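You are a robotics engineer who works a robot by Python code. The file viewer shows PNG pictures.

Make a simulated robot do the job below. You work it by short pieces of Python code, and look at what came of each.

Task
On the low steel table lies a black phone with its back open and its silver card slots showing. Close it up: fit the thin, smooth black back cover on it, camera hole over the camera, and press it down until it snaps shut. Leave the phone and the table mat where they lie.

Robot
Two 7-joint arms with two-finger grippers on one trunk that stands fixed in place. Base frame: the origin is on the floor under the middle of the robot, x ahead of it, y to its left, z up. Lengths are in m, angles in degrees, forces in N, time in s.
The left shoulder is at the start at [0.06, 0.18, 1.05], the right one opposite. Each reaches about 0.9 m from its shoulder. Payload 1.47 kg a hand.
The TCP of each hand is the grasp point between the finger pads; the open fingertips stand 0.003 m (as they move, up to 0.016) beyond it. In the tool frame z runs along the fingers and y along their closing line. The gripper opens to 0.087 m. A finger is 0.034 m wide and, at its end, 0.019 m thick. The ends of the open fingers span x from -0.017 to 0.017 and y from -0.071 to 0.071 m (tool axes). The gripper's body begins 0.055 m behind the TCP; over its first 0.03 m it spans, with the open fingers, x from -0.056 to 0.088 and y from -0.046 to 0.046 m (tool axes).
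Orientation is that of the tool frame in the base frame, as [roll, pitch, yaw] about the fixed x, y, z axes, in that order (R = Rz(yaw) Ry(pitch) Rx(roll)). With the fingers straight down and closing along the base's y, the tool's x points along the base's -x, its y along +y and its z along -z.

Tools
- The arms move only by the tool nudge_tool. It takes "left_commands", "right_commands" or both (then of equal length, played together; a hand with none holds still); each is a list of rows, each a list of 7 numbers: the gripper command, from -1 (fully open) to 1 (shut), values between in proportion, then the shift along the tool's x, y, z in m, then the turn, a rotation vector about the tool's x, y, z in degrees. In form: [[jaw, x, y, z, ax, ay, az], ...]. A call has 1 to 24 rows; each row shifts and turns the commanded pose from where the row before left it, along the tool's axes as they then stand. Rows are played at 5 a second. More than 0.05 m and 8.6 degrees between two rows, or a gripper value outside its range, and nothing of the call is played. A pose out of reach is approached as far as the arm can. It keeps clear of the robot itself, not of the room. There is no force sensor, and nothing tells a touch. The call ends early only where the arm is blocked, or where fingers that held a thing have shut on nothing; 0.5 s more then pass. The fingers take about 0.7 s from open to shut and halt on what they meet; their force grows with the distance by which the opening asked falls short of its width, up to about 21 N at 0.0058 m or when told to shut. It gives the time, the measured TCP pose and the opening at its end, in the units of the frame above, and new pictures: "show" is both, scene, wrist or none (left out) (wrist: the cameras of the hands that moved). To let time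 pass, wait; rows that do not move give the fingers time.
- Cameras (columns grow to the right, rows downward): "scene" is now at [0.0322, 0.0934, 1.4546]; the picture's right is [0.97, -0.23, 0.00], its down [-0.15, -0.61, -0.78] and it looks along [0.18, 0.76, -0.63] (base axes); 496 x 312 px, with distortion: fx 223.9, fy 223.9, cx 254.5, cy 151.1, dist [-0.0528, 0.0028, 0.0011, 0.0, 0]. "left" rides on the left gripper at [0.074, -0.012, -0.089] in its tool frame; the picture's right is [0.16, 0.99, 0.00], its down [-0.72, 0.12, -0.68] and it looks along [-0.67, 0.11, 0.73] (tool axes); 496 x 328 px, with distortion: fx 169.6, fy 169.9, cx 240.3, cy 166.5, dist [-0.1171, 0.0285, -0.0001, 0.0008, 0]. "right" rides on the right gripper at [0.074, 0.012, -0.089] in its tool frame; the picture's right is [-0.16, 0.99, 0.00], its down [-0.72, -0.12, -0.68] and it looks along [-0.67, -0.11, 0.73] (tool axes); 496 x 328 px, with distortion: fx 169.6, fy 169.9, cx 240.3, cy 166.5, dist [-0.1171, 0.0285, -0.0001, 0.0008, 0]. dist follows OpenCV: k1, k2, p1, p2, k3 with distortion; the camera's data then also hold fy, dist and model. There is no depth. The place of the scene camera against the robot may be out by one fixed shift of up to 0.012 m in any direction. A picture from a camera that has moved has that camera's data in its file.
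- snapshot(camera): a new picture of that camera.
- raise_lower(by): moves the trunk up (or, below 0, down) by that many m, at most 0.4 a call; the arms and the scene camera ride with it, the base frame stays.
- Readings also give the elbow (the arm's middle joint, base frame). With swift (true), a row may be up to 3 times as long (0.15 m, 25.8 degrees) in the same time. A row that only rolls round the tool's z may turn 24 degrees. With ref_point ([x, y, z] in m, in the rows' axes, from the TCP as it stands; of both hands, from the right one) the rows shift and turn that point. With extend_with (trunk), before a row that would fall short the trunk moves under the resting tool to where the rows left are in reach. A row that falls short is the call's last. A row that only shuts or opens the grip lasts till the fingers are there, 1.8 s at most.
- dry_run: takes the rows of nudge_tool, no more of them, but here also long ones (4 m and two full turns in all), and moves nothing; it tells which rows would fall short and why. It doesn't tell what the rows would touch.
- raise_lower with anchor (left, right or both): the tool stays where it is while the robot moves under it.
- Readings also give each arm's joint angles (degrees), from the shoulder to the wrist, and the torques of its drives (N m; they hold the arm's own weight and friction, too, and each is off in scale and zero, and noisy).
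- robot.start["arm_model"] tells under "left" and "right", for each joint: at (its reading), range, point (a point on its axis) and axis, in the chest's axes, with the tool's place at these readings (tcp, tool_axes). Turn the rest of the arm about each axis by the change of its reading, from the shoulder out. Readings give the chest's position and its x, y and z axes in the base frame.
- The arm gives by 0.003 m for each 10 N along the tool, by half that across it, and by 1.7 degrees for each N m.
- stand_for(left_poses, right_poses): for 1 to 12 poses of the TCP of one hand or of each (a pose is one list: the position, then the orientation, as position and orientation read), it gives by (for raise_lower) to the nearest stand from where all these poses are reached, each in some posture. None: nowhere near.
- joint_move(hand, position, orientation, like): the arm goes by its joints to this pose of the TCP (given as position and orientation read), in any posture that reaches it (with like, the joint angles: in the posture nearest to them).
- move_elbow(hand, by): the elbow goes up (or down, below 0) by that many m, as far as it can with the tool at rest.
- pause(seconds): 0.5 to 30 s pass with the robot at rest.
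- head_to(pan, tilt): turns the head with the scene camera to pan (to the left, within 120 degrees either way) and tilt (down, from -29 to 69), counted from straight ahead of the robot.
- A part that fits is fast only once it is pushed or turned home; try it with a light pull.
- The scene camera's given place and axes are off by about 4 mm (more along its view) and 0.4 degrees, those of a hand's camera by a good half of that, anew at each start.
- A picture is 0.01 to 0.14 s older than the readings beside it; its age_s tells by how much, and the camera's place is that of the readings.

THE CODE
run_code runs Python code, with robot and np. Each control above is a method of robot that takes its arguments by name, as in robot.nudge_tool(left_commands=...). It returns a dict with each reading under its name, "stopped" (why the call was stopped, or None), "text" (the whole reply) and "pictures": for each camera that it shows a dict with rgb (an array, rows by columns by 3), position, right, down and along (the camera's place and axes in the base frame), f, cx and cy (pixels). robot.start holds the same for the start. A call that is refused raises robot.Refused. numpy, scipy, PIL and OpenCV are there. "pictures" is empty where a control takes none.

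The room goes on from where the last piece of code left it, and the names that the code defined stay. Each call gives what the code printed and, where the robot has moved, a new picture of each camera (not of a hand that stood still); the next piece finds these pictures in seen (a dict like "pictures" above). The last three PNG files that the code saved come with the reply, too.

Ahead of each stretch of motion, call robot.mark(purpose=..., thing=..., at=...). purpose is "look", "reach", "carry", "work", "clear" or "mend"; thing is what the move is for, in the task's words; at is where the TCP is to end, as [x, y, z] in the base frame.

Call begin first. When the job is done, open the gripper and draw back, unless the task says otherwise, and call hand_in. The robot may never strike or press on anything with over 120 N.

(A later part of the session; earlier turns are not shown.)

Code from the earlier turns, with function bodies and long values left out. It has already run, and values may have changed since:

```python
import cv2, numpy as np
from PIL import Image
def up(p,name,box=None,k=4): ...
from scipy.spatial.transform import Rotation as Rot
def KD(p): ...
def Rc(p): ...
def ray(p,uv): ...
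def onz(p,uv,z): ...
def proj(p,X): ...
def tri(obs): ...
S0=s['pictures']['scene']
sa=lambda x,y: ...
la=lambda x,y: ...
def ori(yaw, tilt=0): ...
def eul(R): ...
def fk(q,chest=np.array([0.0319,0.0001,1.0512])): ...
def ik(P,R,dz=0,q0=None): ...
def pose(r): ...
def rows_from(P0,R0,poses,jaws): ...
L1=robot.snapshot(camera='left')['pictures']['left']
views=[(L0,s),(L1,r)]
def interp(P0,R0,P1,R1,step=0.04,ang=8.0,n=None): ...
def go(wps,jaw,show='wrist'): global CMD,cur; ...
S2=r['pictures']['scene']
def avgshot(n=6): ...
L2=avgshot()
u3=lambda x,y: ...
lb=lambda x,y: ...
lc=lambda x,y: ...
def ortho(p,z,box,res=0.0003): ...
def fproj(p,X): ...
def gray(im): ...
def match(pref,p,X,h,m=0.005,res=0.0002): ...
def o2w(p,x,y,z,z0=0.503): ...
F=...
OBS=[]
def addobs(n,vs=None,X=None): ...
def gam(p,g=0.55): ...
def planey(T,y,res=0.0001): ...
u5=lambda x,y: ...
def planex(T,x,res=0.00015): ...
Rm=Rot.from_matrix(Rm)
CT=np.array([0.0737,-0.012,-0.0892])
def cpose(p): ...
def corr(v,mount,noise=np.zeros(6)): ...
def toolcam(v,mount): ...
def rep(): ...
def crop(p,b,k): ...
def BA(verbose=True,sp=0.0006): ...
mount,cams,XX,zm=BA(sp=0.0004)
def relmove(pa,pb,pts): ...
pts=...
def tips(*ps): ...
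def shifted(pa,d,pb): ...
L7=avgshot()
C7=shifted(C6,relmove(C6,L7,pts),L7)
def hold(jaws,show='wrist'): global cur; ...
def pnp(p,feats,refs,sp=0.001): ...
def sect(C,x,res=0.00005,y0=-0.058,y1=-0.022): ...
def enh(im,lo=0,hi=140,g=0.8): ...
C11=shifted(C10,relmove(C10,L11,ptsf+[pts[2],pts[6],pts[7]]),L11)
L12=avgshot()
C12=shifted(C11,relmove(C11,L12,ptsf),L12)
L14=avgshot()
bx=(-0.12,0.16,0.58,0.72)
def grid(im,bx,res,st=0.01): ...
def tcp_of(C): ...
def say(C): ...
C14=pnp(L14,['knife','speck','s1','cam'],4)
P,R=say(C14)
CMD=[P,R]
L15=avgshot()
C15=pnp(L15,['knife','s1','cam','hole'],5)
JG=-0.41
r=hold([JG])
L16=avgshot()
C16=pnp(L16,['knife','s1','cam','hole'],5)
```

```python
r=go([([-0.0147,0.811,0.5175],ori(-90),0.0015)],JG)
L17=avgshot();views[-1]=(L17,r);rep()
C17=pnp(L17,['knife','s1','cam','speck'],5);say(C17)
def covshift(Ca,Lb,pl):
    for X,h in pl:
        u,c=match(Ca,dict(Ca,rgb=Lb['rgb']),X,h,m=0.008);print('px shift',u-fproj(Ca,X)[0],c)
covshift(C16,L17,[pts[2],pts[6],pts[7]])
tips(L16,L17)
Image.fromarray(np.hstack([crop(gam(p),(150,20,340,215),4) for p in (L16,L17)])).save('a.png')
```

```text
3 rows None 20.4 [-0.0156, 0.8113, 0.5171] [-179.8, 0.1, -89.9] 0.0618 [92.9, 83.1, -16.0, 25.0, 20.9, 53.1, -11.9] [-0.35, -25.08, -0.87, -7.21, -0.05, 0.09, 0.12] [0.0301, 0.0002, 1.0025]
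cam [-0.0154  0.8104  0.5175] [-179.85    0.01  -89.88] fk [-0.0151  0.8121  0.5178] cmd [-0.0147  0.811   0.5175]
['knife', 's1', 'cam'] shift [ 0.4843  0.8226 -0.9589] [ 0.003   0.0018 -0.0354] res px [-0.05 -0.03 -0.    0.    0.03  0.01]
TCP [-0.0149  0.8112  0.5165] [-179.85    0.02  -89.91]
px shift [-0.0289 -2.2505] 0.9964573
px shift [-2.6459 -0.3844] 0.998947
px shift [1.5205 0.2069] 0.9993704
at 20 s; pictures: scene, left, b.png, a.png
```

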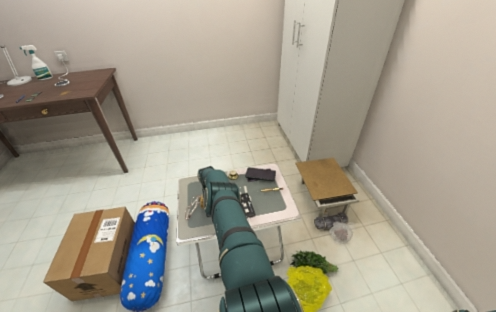

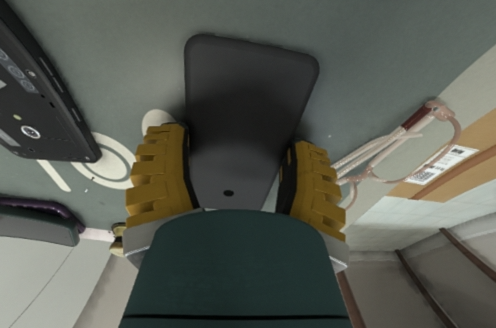

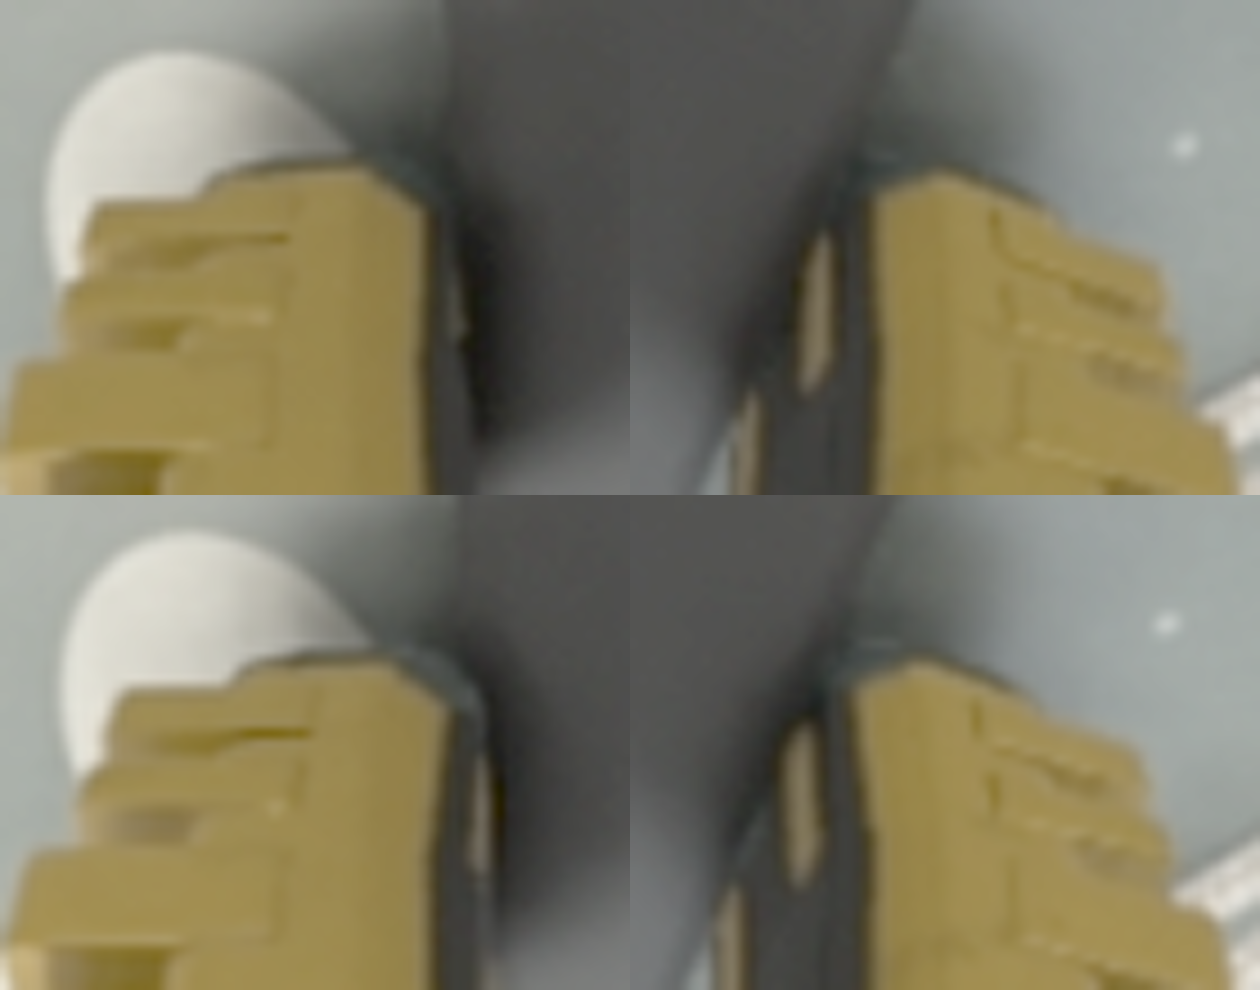

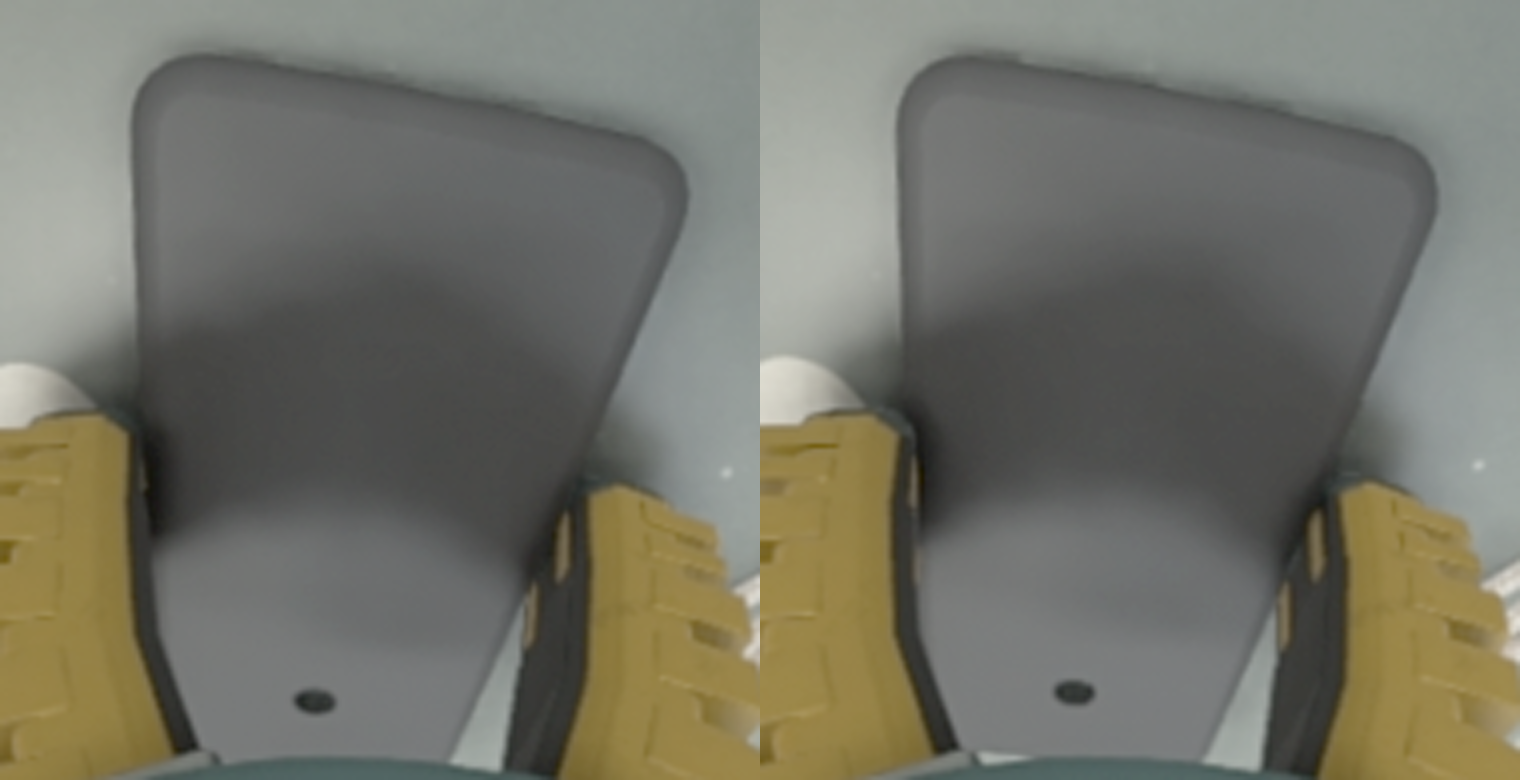

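```python
robot.mark(purpose="work",thing="back cover (slide to the table edge)",at=[-0.0147,0.653,0.514])
r=go([([-0.0147,0.811,0.5136],ori(-90),0.002),([-0.0147,0.786,0.5136],ori(-90),0.0065)],JG)
L18=avgshot();views[-1]=(L18,r);rep()
C18=pnp(L18,['knife','s1','s2','cam','speck'],4);say(C18)
covshift(C16,L18,[pts[2],pts[6],pts[7]])
Image.fromarray(np.hstack([crop(gam(p),(150,20,340,215),4) for p in (L16,L18)])).save('a.png')
```

```text
6 rows None 22.3 [-0.0147, 0.7859, 0.5144] [179.8, 0.0, -90.1] 0.0632 [91.2, 75.7, -14.4, 43.4, 21.7, 42.8, -16.1] [-0.88, -21.64, -1.15, -4.67, -0.14, 0.09, 0.12] [0.0301, -0.0002, 1.0025]
cam [-0.014   0.7854  0.5137] [179.97   0.07 -90.18] fk [-0.0145  0.7854  0.5133] cmd [-0.0147  0.786   0.5136]
['knife', 's1', 's2', 'cam'] shift [-0.5095  0.0772 -0.3078] [-0.0166  0.0221  0.0698] res px [ 0.03  0.04 -0.02  0.01 -0.01  0.01  0.03 -0.07]
TCP [-0.0146  0.7855  0.5134] [179.95   0.05 -90.12]
px shift [-1.444   0.7514] 0.59321153
px shift [-16.3678  12.652 ] 0.47589034
px shift [12.2471 19.2067] 0.43667358
at 22 s; pictures: scene, left, a.png
```

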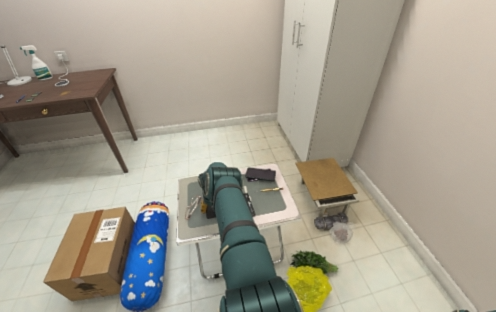

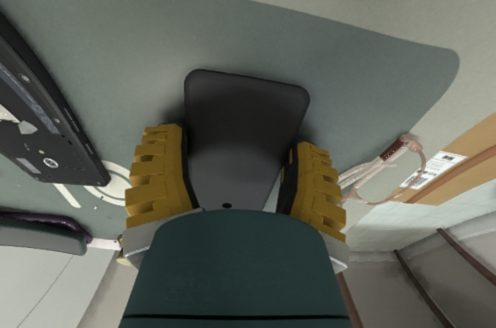

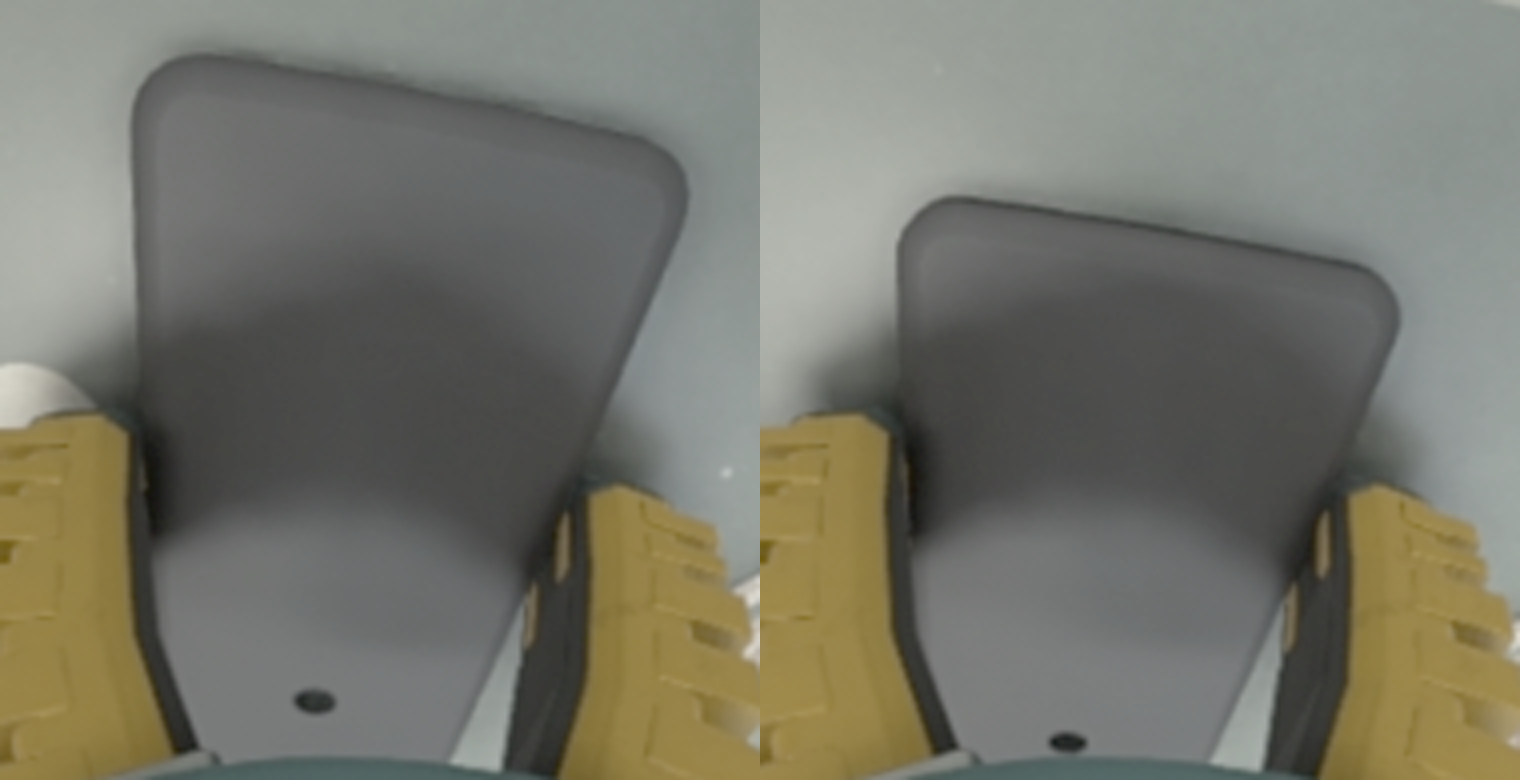

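```python
bx=(-0.07,0.04,0.72,0.91)
Image.fromarray(np.hstack([grid(ortho(gam(c),zm+0.001,bx,0.0002),bx,0.0002) for c in (C17,C18)])).save('b.png')
for i,(p,r) in enumerate(views): print(i,r['left_position'],r['left_width'],r['left_joint angles'],r['left_joint torques'])
```

```text
0 [0.068, 0.5819, 0.7573] 0.0866 [92.1, 27.1, 3.8, 120.2, -9.6, 12.8, -80.0] [-0.97, -17.79, 0.54, -3.24, -0.1, 0.08, 0.14]
1 [0.0678, 0.5831, 0.7085] 0.0866 [92.2, 27.2, 3.9, 120.2, -9.7, 12.7, -79.9] [-1.63, -17.51, 0.52, -3.31, -0.16, 0.03, 0.14]
2 [0.0201, 0.7441, 0.6148] 0.0866 [85.5, 53.4, -14.2, 76.0, 22.7, 33.3, -19.0] [-0.27, -24.08, -1.32, -5.23, -0.11, 0.09, 0.11]
3 [-0.0123, 0.7929, 0.5497] 0.0866 [90.5, 70.6, -14.9, 47.7, 22.1, 44.1, -16.6] [-0.59, -25.22, -1.08, -6.0, -0.03, 0.08, 0.1]
4 [-0.0135, 0.8025, 0.531] 0.0665 [91.6, 76.8, -15.5, 36.8, 21.7, 48.4, -14.4] [0.41, -25.35, -1.14, -6.91, -0.12, 0.21, 0.16]
5 [-0.0148, 0.8039, 0.5165] 0.0665 [92.2, 80.5, -15.7, 31.4, 21.5, 49.9, -13.4] [0.6, -25.2, -1.16, -6.4, -0.21, 0.26, 0.19]
6 [-0.015, 0.8039, 0.5136] 0.0665 [92.3, 81.3, -15.8, 30.1, 21.4, 50.4, -13.1] [0.19, -24.56, -1.34, -6.96, -0.09, 0.22, 0.19]
7 [-0.0138, 0.8031, 0.5119] 0.067 [92.3, 81.8, -15.9, 29.2, 21.4, 50.7, -12.8] [0.05, -23.43, -0.77, -6.59, -0.07, -0.19, 0.12]
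8 [-0.0152, 0.8032, 0.5147] 0.0598 [92.4, 81.3, -15.7, 30.2, 21.5, 50.1, -13.2] [0.26, -22.29, -0.77, -6.35, -0.05, -0.53, 0.11]
9 [-0.0105, 0.7991, 0.5305] 0.0543 [91.0, 75.5, -15.1, 40.3, 21.8, 46.1, -14.9] [-0.75, -25.66, -1.27, -6.58, -0.08, 0.06, 0.11]
10 [-0.0147, 0.8066, 0.5132] 0.0709 [92.7, 82.5, -15.8, 27.5, 21.2, 51.3, -12.6] [0.1, -25.43, -0.96, -6.83, -0.09, 0.05, 0.12]
11 [-0.0157, 0.8059, 0.5117] 0.0713 [92.7, 83.0, -15.9, 26.6, 21.1, 51.7, -12.2] [-0.23, -23.69, -1.08, -6.6, -0.15, 0.08, 0.14]
12 [-0.0153, 0.8075, 0.5132] 0.0642 [92.6, 82.5, -15.9, 27.4, 21.1, 51.5, -12.3] [-0.32, -23.71, -1.14, -6.86, -0.07, 0.21, 0.16]
13 [-0.0153, 0.8076, 0.5136] 0.0614 [92.6, 82.4, -15.9, 27.4, 21.1, 51.5, -12.4] [-0.01, -24.51, -0.98, -6.63, -0.09, -0.16, 0.12]
14 [-0.0159, 0.8069, 0.5202] 0.0572 [92.4, 80.5, -15.6, 30.4, 21.2, 50.4, -13.1] [-0.09, -24.8, -1.09, -6.87, -0.12, 0.19, 0.17]
15 [-0.0157, 0.8109, 0.5133] 0.0689 [93.2, 84.5, -16.1, 22.7, 20.8, 53.9, -11.4] [-0.18, -25.63, -0.64, -6.84, -0.07, 0.03, 0.1]
16 [-0.0155, 0.8123, 0.5139] 0.0629 [93.2, 84.4, -16.1, 22.8, 20.9, 53.9, -11.4] [-0.26, -24.7, -1.18, -7.04, -0.14, 0.09, 0.19]
17 [-0.0156, 0.8113, 0.5171] 0.0618 [92.9, 83.1, -16.0, 25.0, 20.9, 53.1, -11.9] [-0.35, -25.08, -0.87, -7.21, -0.05, 0.09, 0.12]
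18 [-0.0147, 0.7859, 0.5144] 0.0632 [91.2, 75.7, -14.4, 43.4, 21.7, 42.8, -16.1] [-0.88, -21.64, -1.15, -4.67, -0.14, 0.09, 0.12]
at 22 s; pictures: b.png
```

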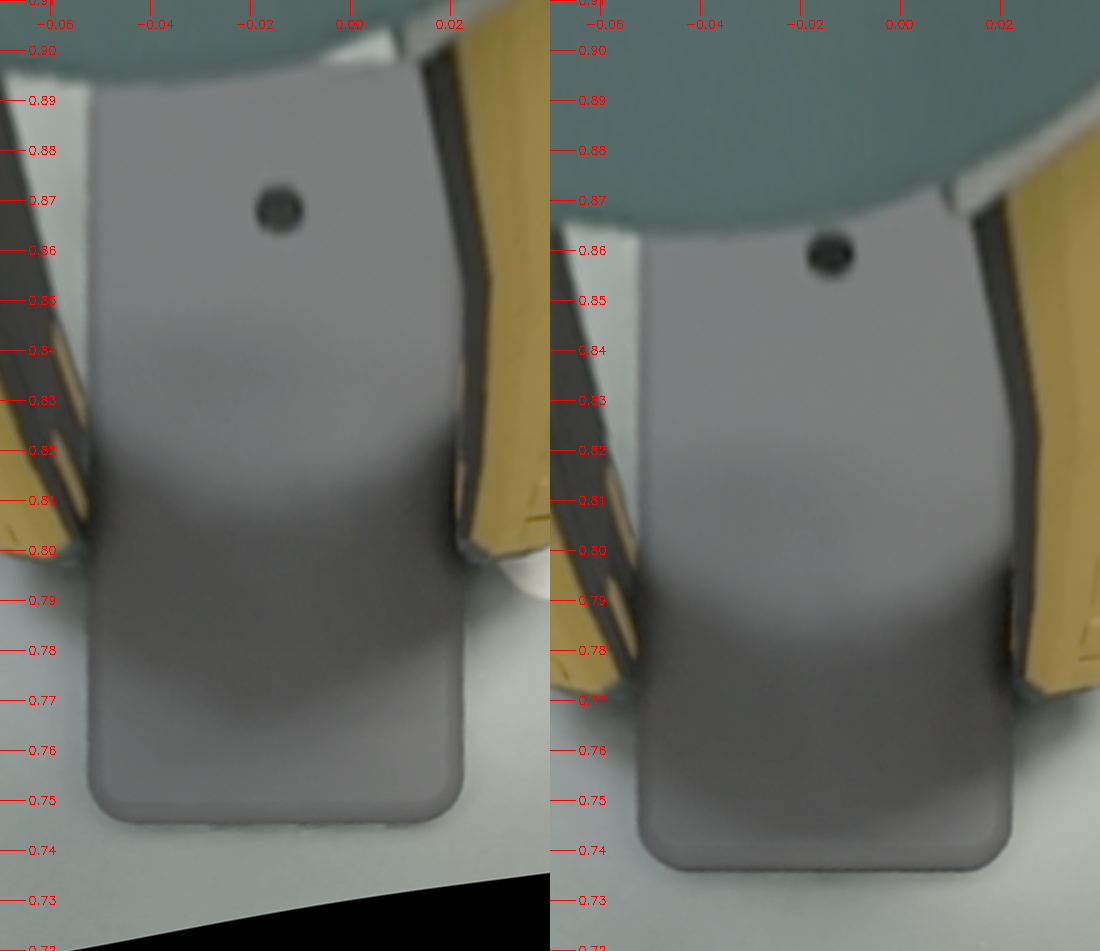

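```python
r=go([([-0.0147,0.771,0.5138],ori(-90),0.005)],JG)
L19=avgshot();views[-1]=(L19,r);rep()
C19=pnp(L19,['knife','s1','s2','cam'],4);say(C19)
bx=(-0.07,0.04,0.70,0.89)
Image.fromarray(np.hstack([grid(ortho(gam(c),zm+0.001,bx,0.0002),bx,0.0002) for c in (C18,C19)])).save('b.png')
```

```text
4 rows None 23.5 [-0.0159, 0.7704, 0.5153] [179.7, 0.1, -90.3] 0.0628 [90.9, 72.3, -13.4, 51.5, 22.1, 38.1, -18.3] [-0.18, -21.32, -0.88, -4.28, -0.05, 0.59, 0.11] [0.0301, -0.0, 1.0025]
cam [-0.0149  0.77    0.5151] [179.88   0.05 -90.23] fk [-0.0153  0.7699  0.515 ] cmd [-0.0147  0.771   0.5138]
['knife', 's1', 's2', 'cam'] shift [ 0.0556  0.2577 -0.8028] [ 0.1139 -0.013  -0.0365] res px [ 0.03  0.14 -0.03 -0.03  0.08  0.04 -0.15 -0.12]
TCP [-0.0148  0.7705  0.5144] [179.89   0.16 -90.27]
at 24 s; pictures: scene, left, b.png
```

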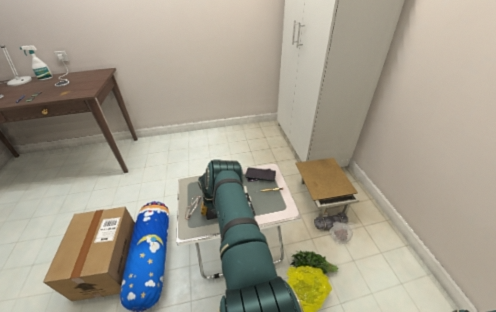

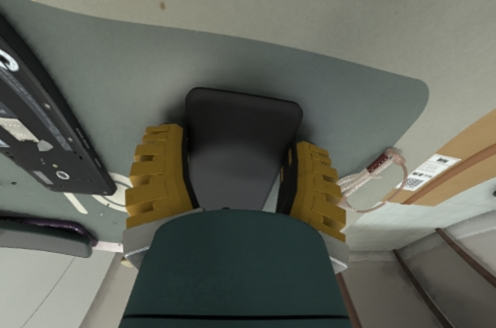

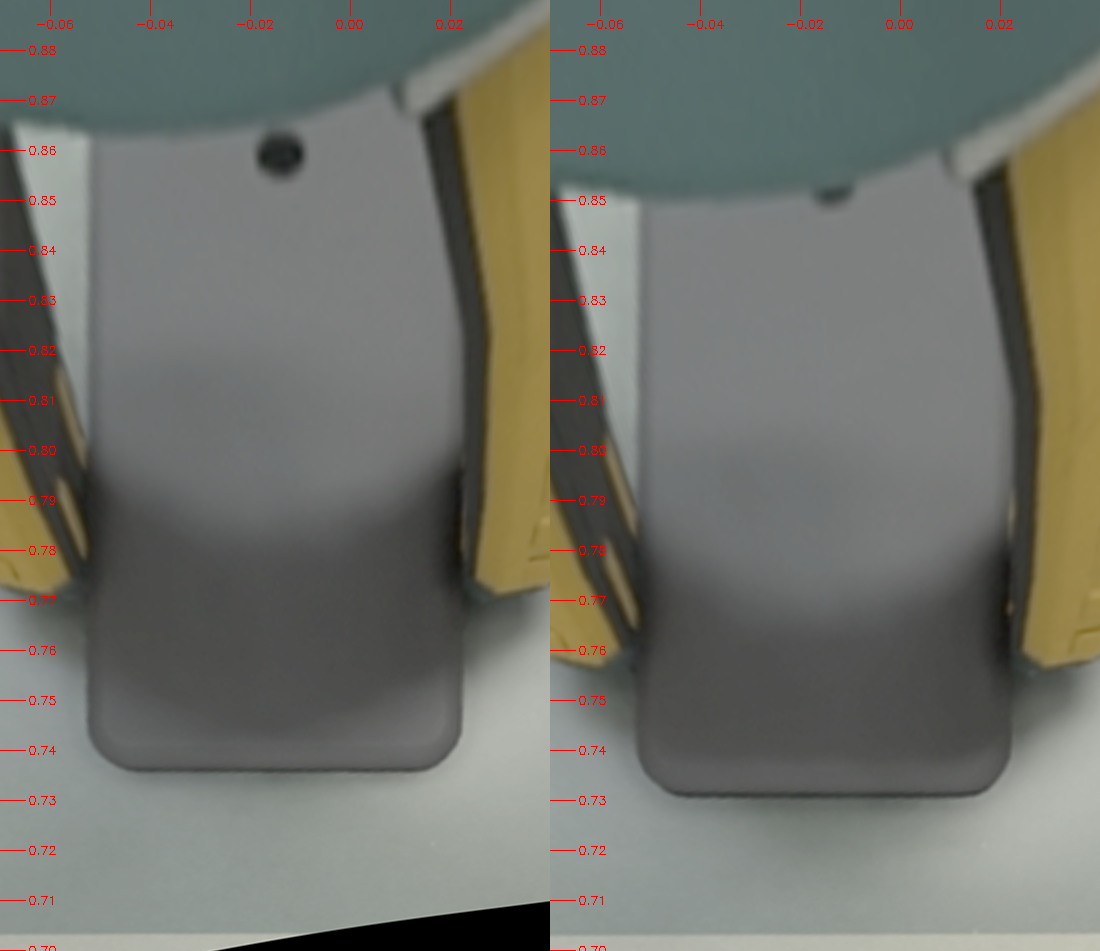

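```python
Xg=onz(cams[3],u3(836,570),0.51)[0]
for z in (0.505,0.512,0.52):
    Xg=onz(cams[3],u3(836,570),z)[0];print(z,Xg,[fproj(c,Xg)[0].round(1) for c in (cams[0],cams[2],S0,S2)])
print('seen',la(970,52),u3(842,544),sa(297,378))
print(tri([(cams[3],u3(830,570)),(cams[2],u3(837,544)),(cams[0],la(972,57))]))
TIP=np.array([0.0145,0,0.0135])
for t in (20,24,28,32):
    R=ori(-90,t);P=np.array([-0.0147,0.887,zm])-R.apply(TIP)
    print(t,P,ik(P,R,-0.0487),robot.dry_run(left_commands=rows_from(*CMD,[(P+[0,0,0.015],R),(P,R)],[JG,JG]))['text'])
up(gam(L19),'a.png',None,3)
```

```text
0.505 [-0.0749  0.8729  0.505 ] [array([439.4,   5.2]), array([281. , 180.8]), array([200.3, 203.6]), array([198.8, 197.6])]
0.512 [-0.0712  0.865   0.512 ] [array([436.2,   7.6]), array([281.1, 180.5]), array([200.9, 203.9]), array([199.4, 197.8])]
0.52 [-0.0668  0.8558  0.52  ] [array([432.4,  10.5]), array([281.2, 180. ]), array([201.6, 204.1]), array([200.1, 198. ])]
seen (433.6, 10.0) (280.3333333333333, 181.0) (202.0, 203.57142857142856)
(array([-0.0683,  0.8663,  0.5116]), [array([-0.7 ,  0.26]), array([ 0.49, -0.32]), array([ 0.27, -0.08])])
20 [-0.0147  0.896   0.5197] (array([96.3, 89.2,  1.8, 12.3,  4.3, 37.5, -9.3]), np.float64(15.4)) left hand would fall short: row 1, 2 (row 1: the arm is stretched; short by 0.023 m and 3.0 degrees; no clear posture reaches the last pose from here; with extend_with the robot looks for a place from which the rows are in reach)
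24 [-0.0147  0.8948  0.5203] (array([ 96.5,  89.8,   2.8,  12.3,   4.5,  33.8, -10.3]), np.float64(6.1)) left hand would fall short: row 2 (row 2: the arm is stretched; short by 0.013 m and 0.0 degrees; no clear posture reaches the last pose from here; with extend_with the robot looks for a place from which the rows are in reach)
28 [-0.0147  0.8935  0.5208] (array([ 97.9,  85.7,   8.2,  22.7,  -0.3,  24.1, -10.6]), np.float64(0.0)) every row is in reach
32 [-0.0147  0.8921  0.5212] (array([99.7, 81.9, 11.9, 33.1, -4.4, 13.9, -9.9]), np.float64(0.0)) every row is in reach
at 24 s; pictures: scene, a.png
```

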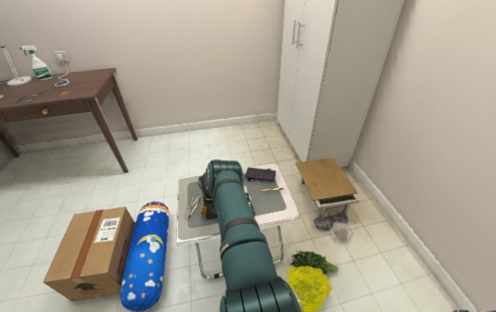

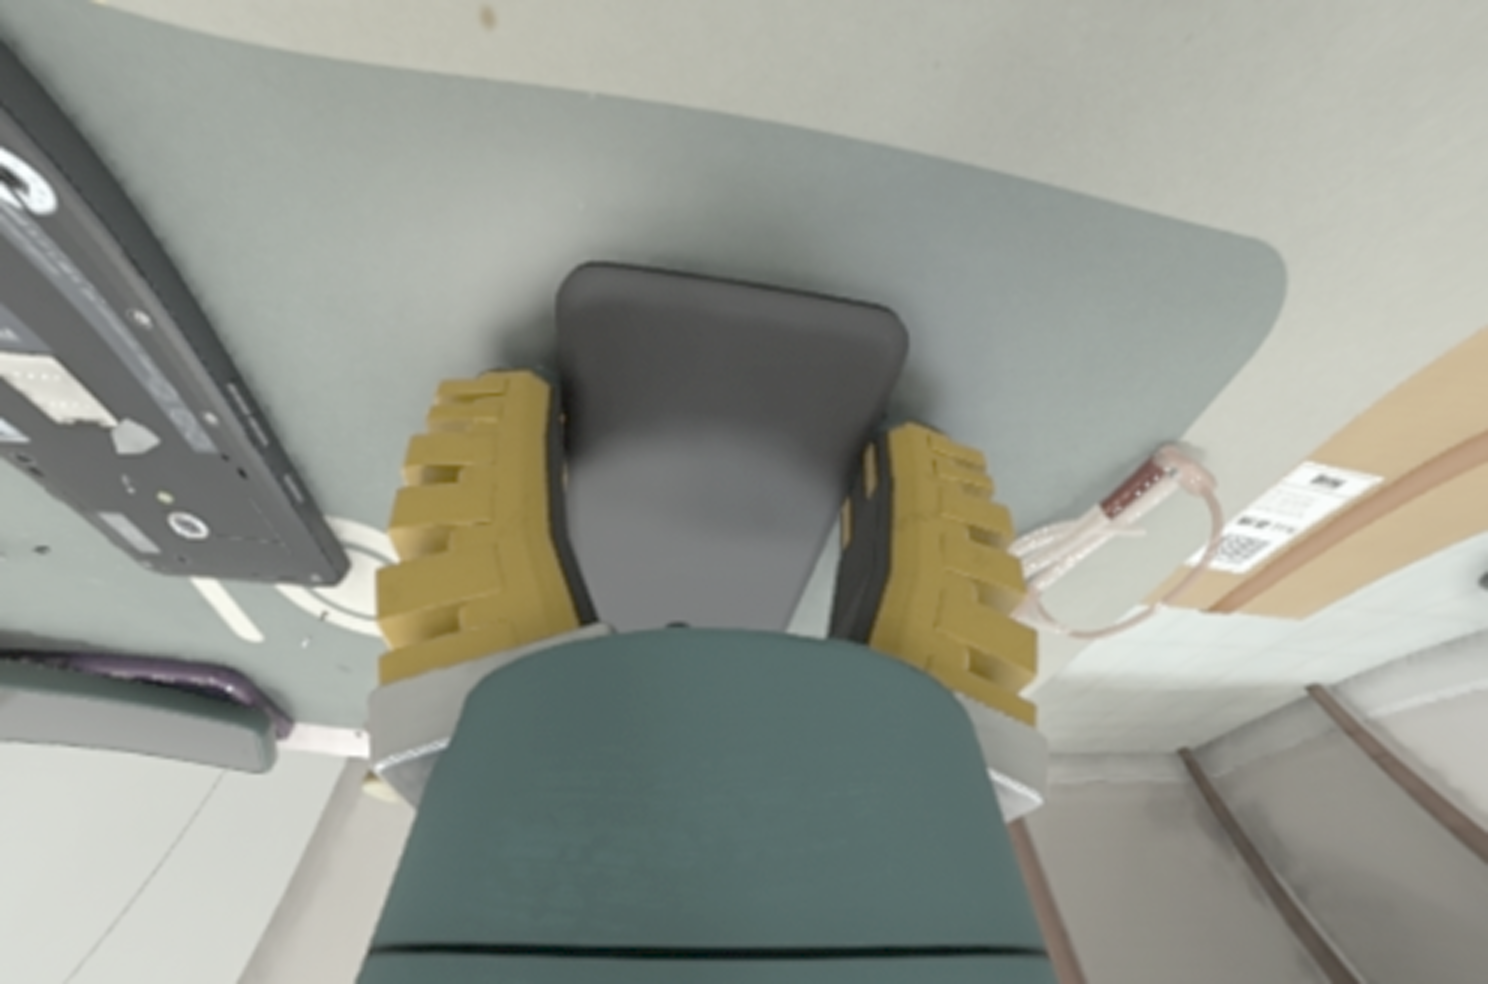

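```python
def tipat(x,y,h,t,yaw=-90):
    R=ori(yaw,t);return np.array([x,y,zm+h])-R.apply(TIP),R
robot.mark(purpose="reach",thing="far end of the back cover",at=[-0.0147,0.893,0.521])
JP=0.08
r=go([(*tipat(-0.0147,0.762,0.010,2),0.008),(*tipat(-0.0147,0.880,0.014,29),0.028),(*tipat(-0.0147,0.888,0.009,30),0.01),(*tipat(-0.0147,0.888,0.0015,30),0.004)],lambda n:[JG]*2+list(np.linspace(JG,JP,5)[1:])+[JP]*(n-6))
L20=avgshot();views[-1]=(L20,r);rep()
C20=corr(L20,mount);say(C20)
up(gam(L20),'a.png',None,3)
bx=(-0.10,0.10,0.78,0.95)
Image.fromarray(grid(ortho(gam(C20),zm,bx,0.0002),bx,0.0002)).save('b.png')
```

```text
9 rows None 25.8 [-0.0155, 0.8924, 0.5217] [179.8, 29.7, -89.8] 0.0419 [94.4, 82.5, -7.0, 29.9, 25.9, 19.2, -22.7] [-0.15, -25.24, -0.66, -7.67, -0.03, -0.61, 0.21] [0.0301, 0.0002, 1.0025]
cam [-0.0156  0.8925  0.522 ] [179.9   29.83 -89.79] fk [-0.0147  0.8927  0.5218] cmd [-0.0147  0.8938  0.5225]
TCP [-0.0156  0.8925  0.522 ] [179.9   29.83 -89.79]
at 26 s; pictures: scene, left, a.png, b.png
```

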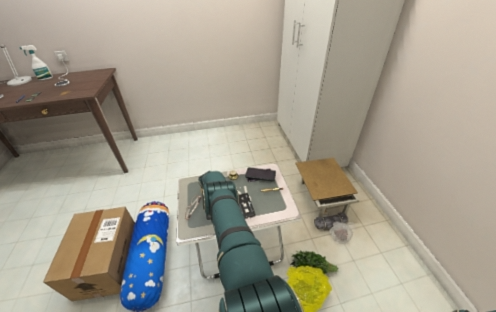

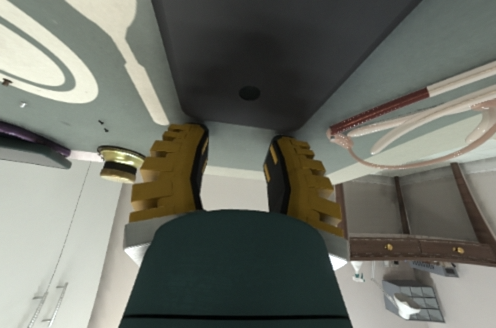

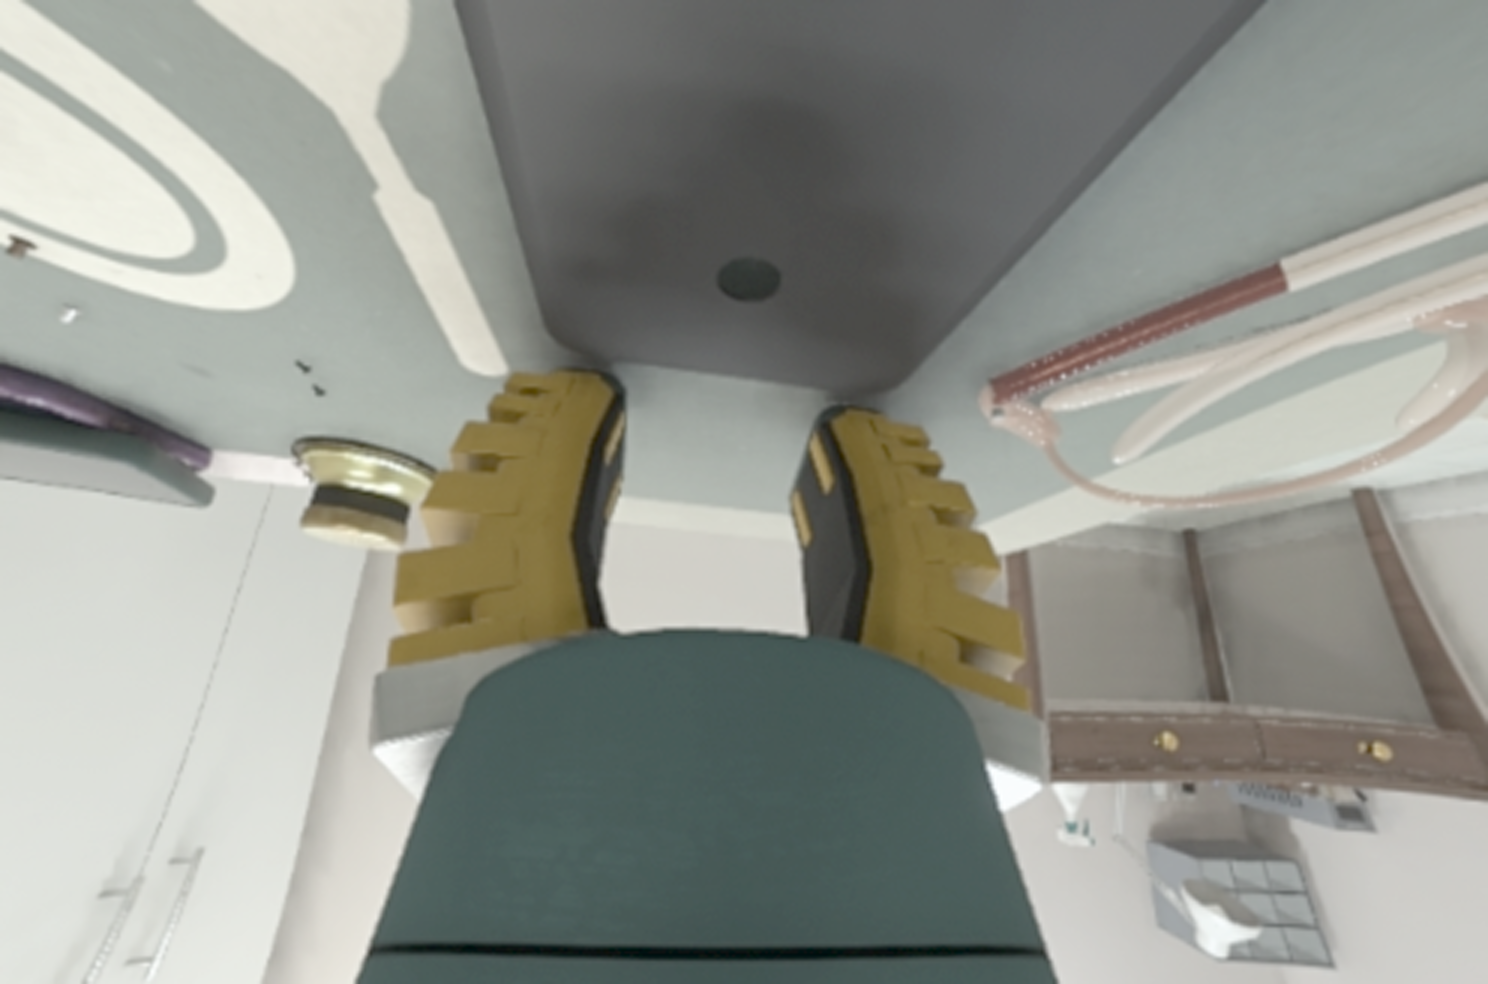

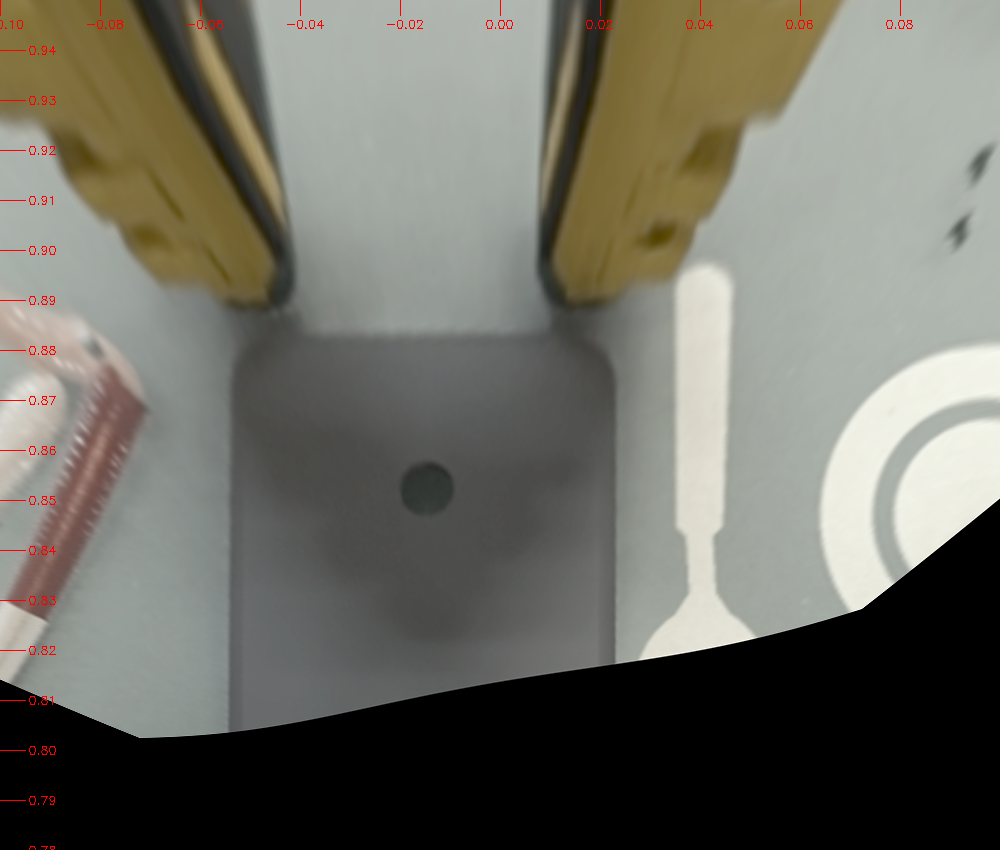

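```python
ALL=list(views)
views=ALL[:6]+[ALL[20]]
def addobs2(n,v,ref,h,C=None,m=0.006):
    C=C or corr(views[v][0],mount)
    uv,c=match(cams[ref],C,XX[n],h,m=m);print(n,v,c,uv-fproj(C,XX[n])[0])
    if c>0.8: OBS.append((n,v,uv))
for n in ('neck','send','plate'): addobs2(n,6,2,F[n][2] if n!='send' else (0.007,0.008))
mount0,cams0,XX0,zm0=mount,cams,XX,zm
mount,cams,XX,zm=BA(sp=0.0004)
BV=list(views);views=ALL
C20=cams[6];say(C20)
print('tip rays on mat',onz(C20,[u3(585,369),u3(850,405)],zm),C20['position'])
T=toolcam(L20,mount);print(onz(T,[u3(585,369),u3(850,405)],0.0135),onz(T,[u3(512,368),u3(912,422)],0.5124-zm))
bx=(-0.10,0.10,0.78,0.95)
Image.fromarray(grid(ortho(gam(C20),zm,bx,0.0002),bx,0.0002)).save('b.png')
```

```text
neck 6 0.9853708 [ 0.0052 -3.9187]
send 6 0.9312 [-0.4192 -2.125 ]
plate 6 0.9847854 [-0.9775 -3.0429]
mount [-0.3354  1.7864  2.2928] [-0.0806 -0.0645  0.0165] sd [0.5009 0.6867 1.1255] [0.0713 0.0764 0.154 ] zmat 0.49918646463641714 0.0012779812154955353 rms px 0.06726987013724238
bowl [0.0421 0.8108 0.4992]
neck [0.0417 0.8439 0.4992]
send [0.0424 0.8983 0.4992]
plate [0.0823 0.8664 0.4992]
knife [0.163  0.8968 0.4992]
speck [-0.0804  0.7921  0.4992]
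dot [0.0317 0.6962 0.4992]
yel [0.0913 0.7015 0.4992]
corner [-0.1244  0.7065  0.4992]
spot [0.208  0.848  0.4992]
hole [-0.0135  0.8647  0.5032]
sim1 [0.1384 0.7707 0.5087]
sim2 [0.1414 0.7355 0.508 ]
ringR [0.1656 0.7775 0.5077]
ringL [0.1119 0.7276 0.5073]
s1 [0.1073 0.7748 0.5072]
s2 [0.1082 0.7501 0.5073]
s3 [0.1125 0.7013 0.5081]
s4 [0.1692 0.7047 0.5083]
cam [0.1351 0.8155 0.5083]
0 tcp [0.0688 0.5824 0.7582] [-0.5709  0.2332  0.1794] [0.0387 0.0311 0.0057]
1 tcp [0.0686 0.5821 0.7088] [ 0.5658 -0.1255 -0.1691] [-0.0334 -0.0418 -0.02  ]
2 tcp [0.0202 0.7431 0.6147] [-0.0404 -0.6459 -0.1117] [-0.0182  0.0063  0.0218]
3 tcp [-0.0122  0.7931  0.5496] [ 0.1775 -0.2164 -0.3703] [-0.0124 -0.0296  0.0133]
4 tcp [-0.0143  0.8042  0.5317] [-0.1233  0.4334  0.5706] [ 0.0111  0.0114 -0.0048]
5 tcp [-0.0145  0.8041  0.516 ] [ 0.1429  0.0409 -0.2229] [ 0.0127  0.0007 -0.0428]
6 tcp [-0.0153  0.8927  0.5222] [-0.1468  0.1189  0.2973] [ 0.0042 -0.      0.0203]
TCP [-0.0153  0.8927  0.5222] [179.9   29.83 -89.77]
tip rays on mat [[ 0.0172  0.8922  0.4992]
 [-0.047   0.8918  0.4992]] [-0.0045  0.7859  0.561 ]
[[ 0.0155 -0.0313  0.0135]
 [ 0.0156  0.0293  0.0135]] [[ 0.0137 -0.0475  0.0132]
 [ 0.0138  0.0455  0.0132]]
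at 26 s; pictures: b.png
```

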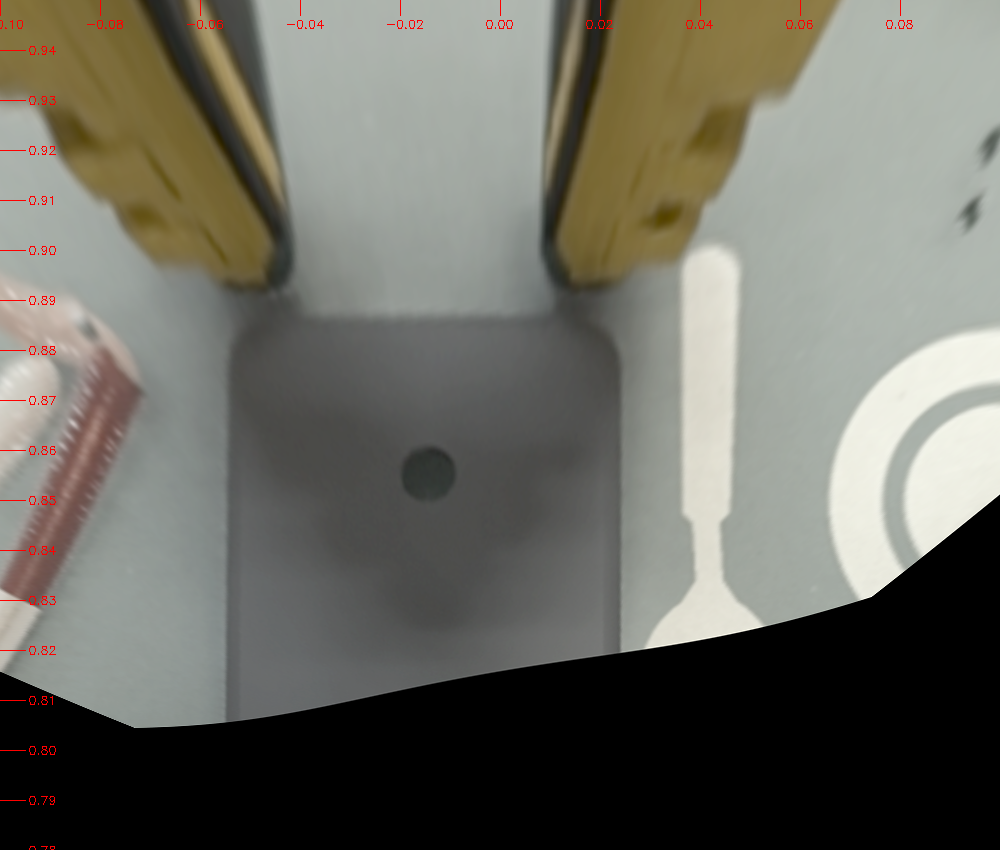

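```python
TIP=np.array([0.0143,0,0.0156])
robot.mark(purpose="work",thing="back cover (slide to the table edge)",at=[-0.014,0.75,0.517])
r=go([(*tipat(-0.0138,0.885,0.0010,30),0.003),(*tipat(-0.0138,0.845,0.0010,25),0.009)],JP)
L21=avgshot();views[-1]=(L21,r);rep()
C21=corr(L21,mount);P,R=say(C21);print('tip',P+R.apply(TIP)-[0,0,zm])
bx=(-0.10,0.10,0.73,0.90)
Image.fromarray(grid(ortho(gam(C21),zm,bx,0.0002),bx,0.0002)).save('b.png')
```

```text
7 rows None 27.6 [-0.0145, 0.8546, 0.5232] [-180.0, 25.7, -89.9] 0.041 [95.8, 74.0, -1.8, 48.4, 25.9, 13.4, -28.5] [0.7, -16.89, -0.83, -2.82, -0.25, 1.01, 0.18] [0.0301, -0.0003, 1.0025]
cam [-0.0154  0.8541  0.523 ] [-179.91   25.66  -90.02] fk [-0.0148  0.8534  0.5224] cmd [-0.0138  0.8514  0.5204]
TCP [-0.0154  0.8541  0.523 ] [-179.91   25.66  -90.02]
tip [-0.0154  0.8479  0.0035]
at 28 s; pictures: scene, left, b.png
```

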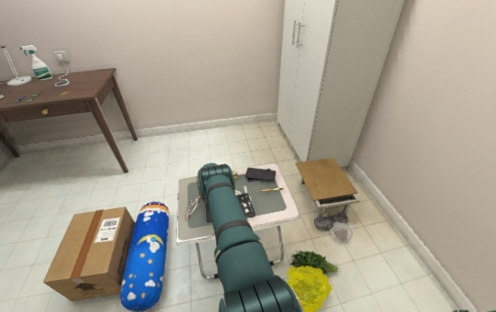

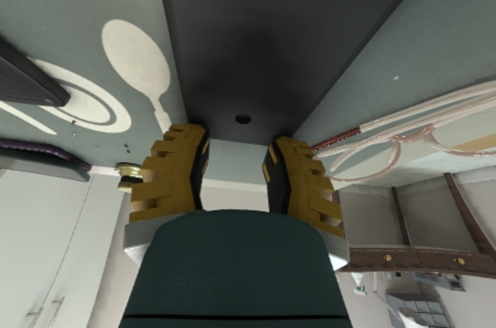

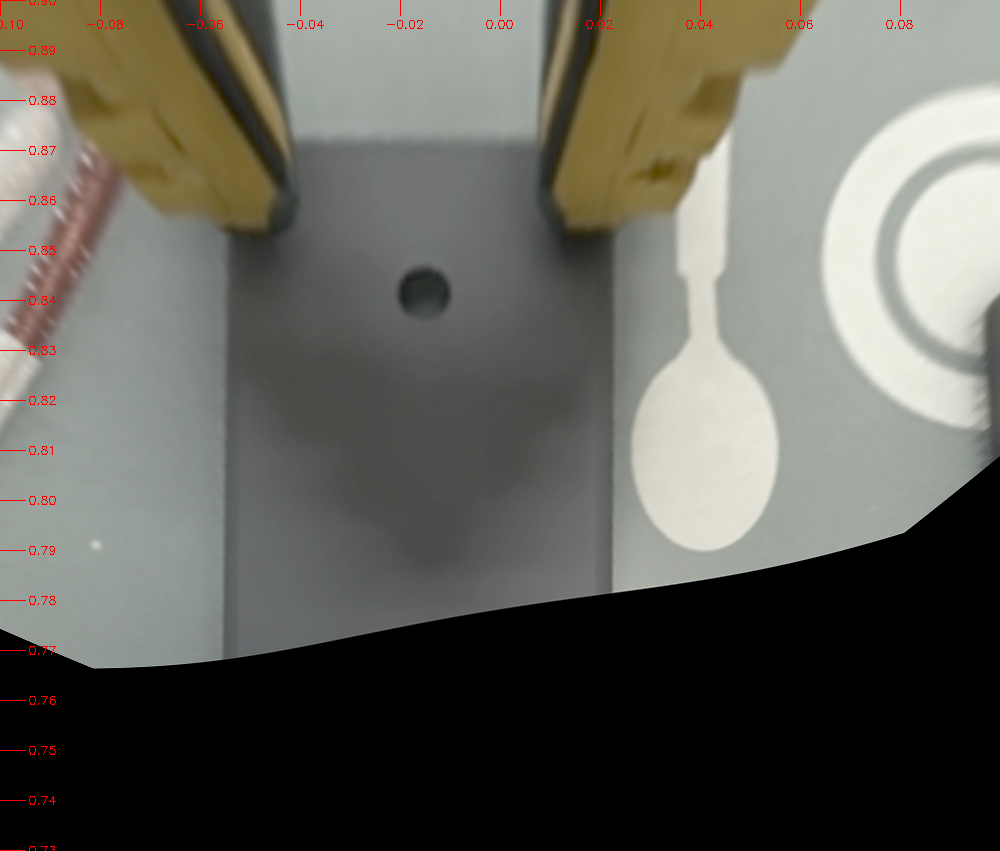

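```python
r=go([(*tipat(-0.0138,0.835,0.0022,24),0.0021)],JP)
L22=avgshot();views[-1]=(L22,r);rep()
C22=corr(L22,mount);P,R=say(C22);print('tip',P+R.apply(TIP)-[0,0,zm])
bx=(-0.09,0.07,0.73,0.90)
Image.fromarray(np.hstack([grid(ortho(gam(c),zm,bx,0.00025),bx,0.00025) for c in (C21,C22)])).save('b.png')
```

```text
5 rows None 29.0 [-0.0135, 0.8413, 0.5218] [179.9, 24.0, -90.0] 0.041 [95.6, 72.2, -1.9, 52.3, 25.8, 12.6, -28.4] [-0.04, -19.64, -0.41, -4.29, -0.16, 0.46, 0.15] [0.0301, -0.0001, 1.0025]
cam [-0.0143  0.8432  0.5232] [179.88  24.18 -90.06] fk [-0.0137  0.8422  0.5233] cmd [-0.0138  0.8417  0.5215]
TCP [-0.0143  0.8432  0.5232] [179.88  24.18 -90.06]
tip [-0.0143  0.8365  0.004 ]
at 29 s; pictures: scene, left, b.png
```

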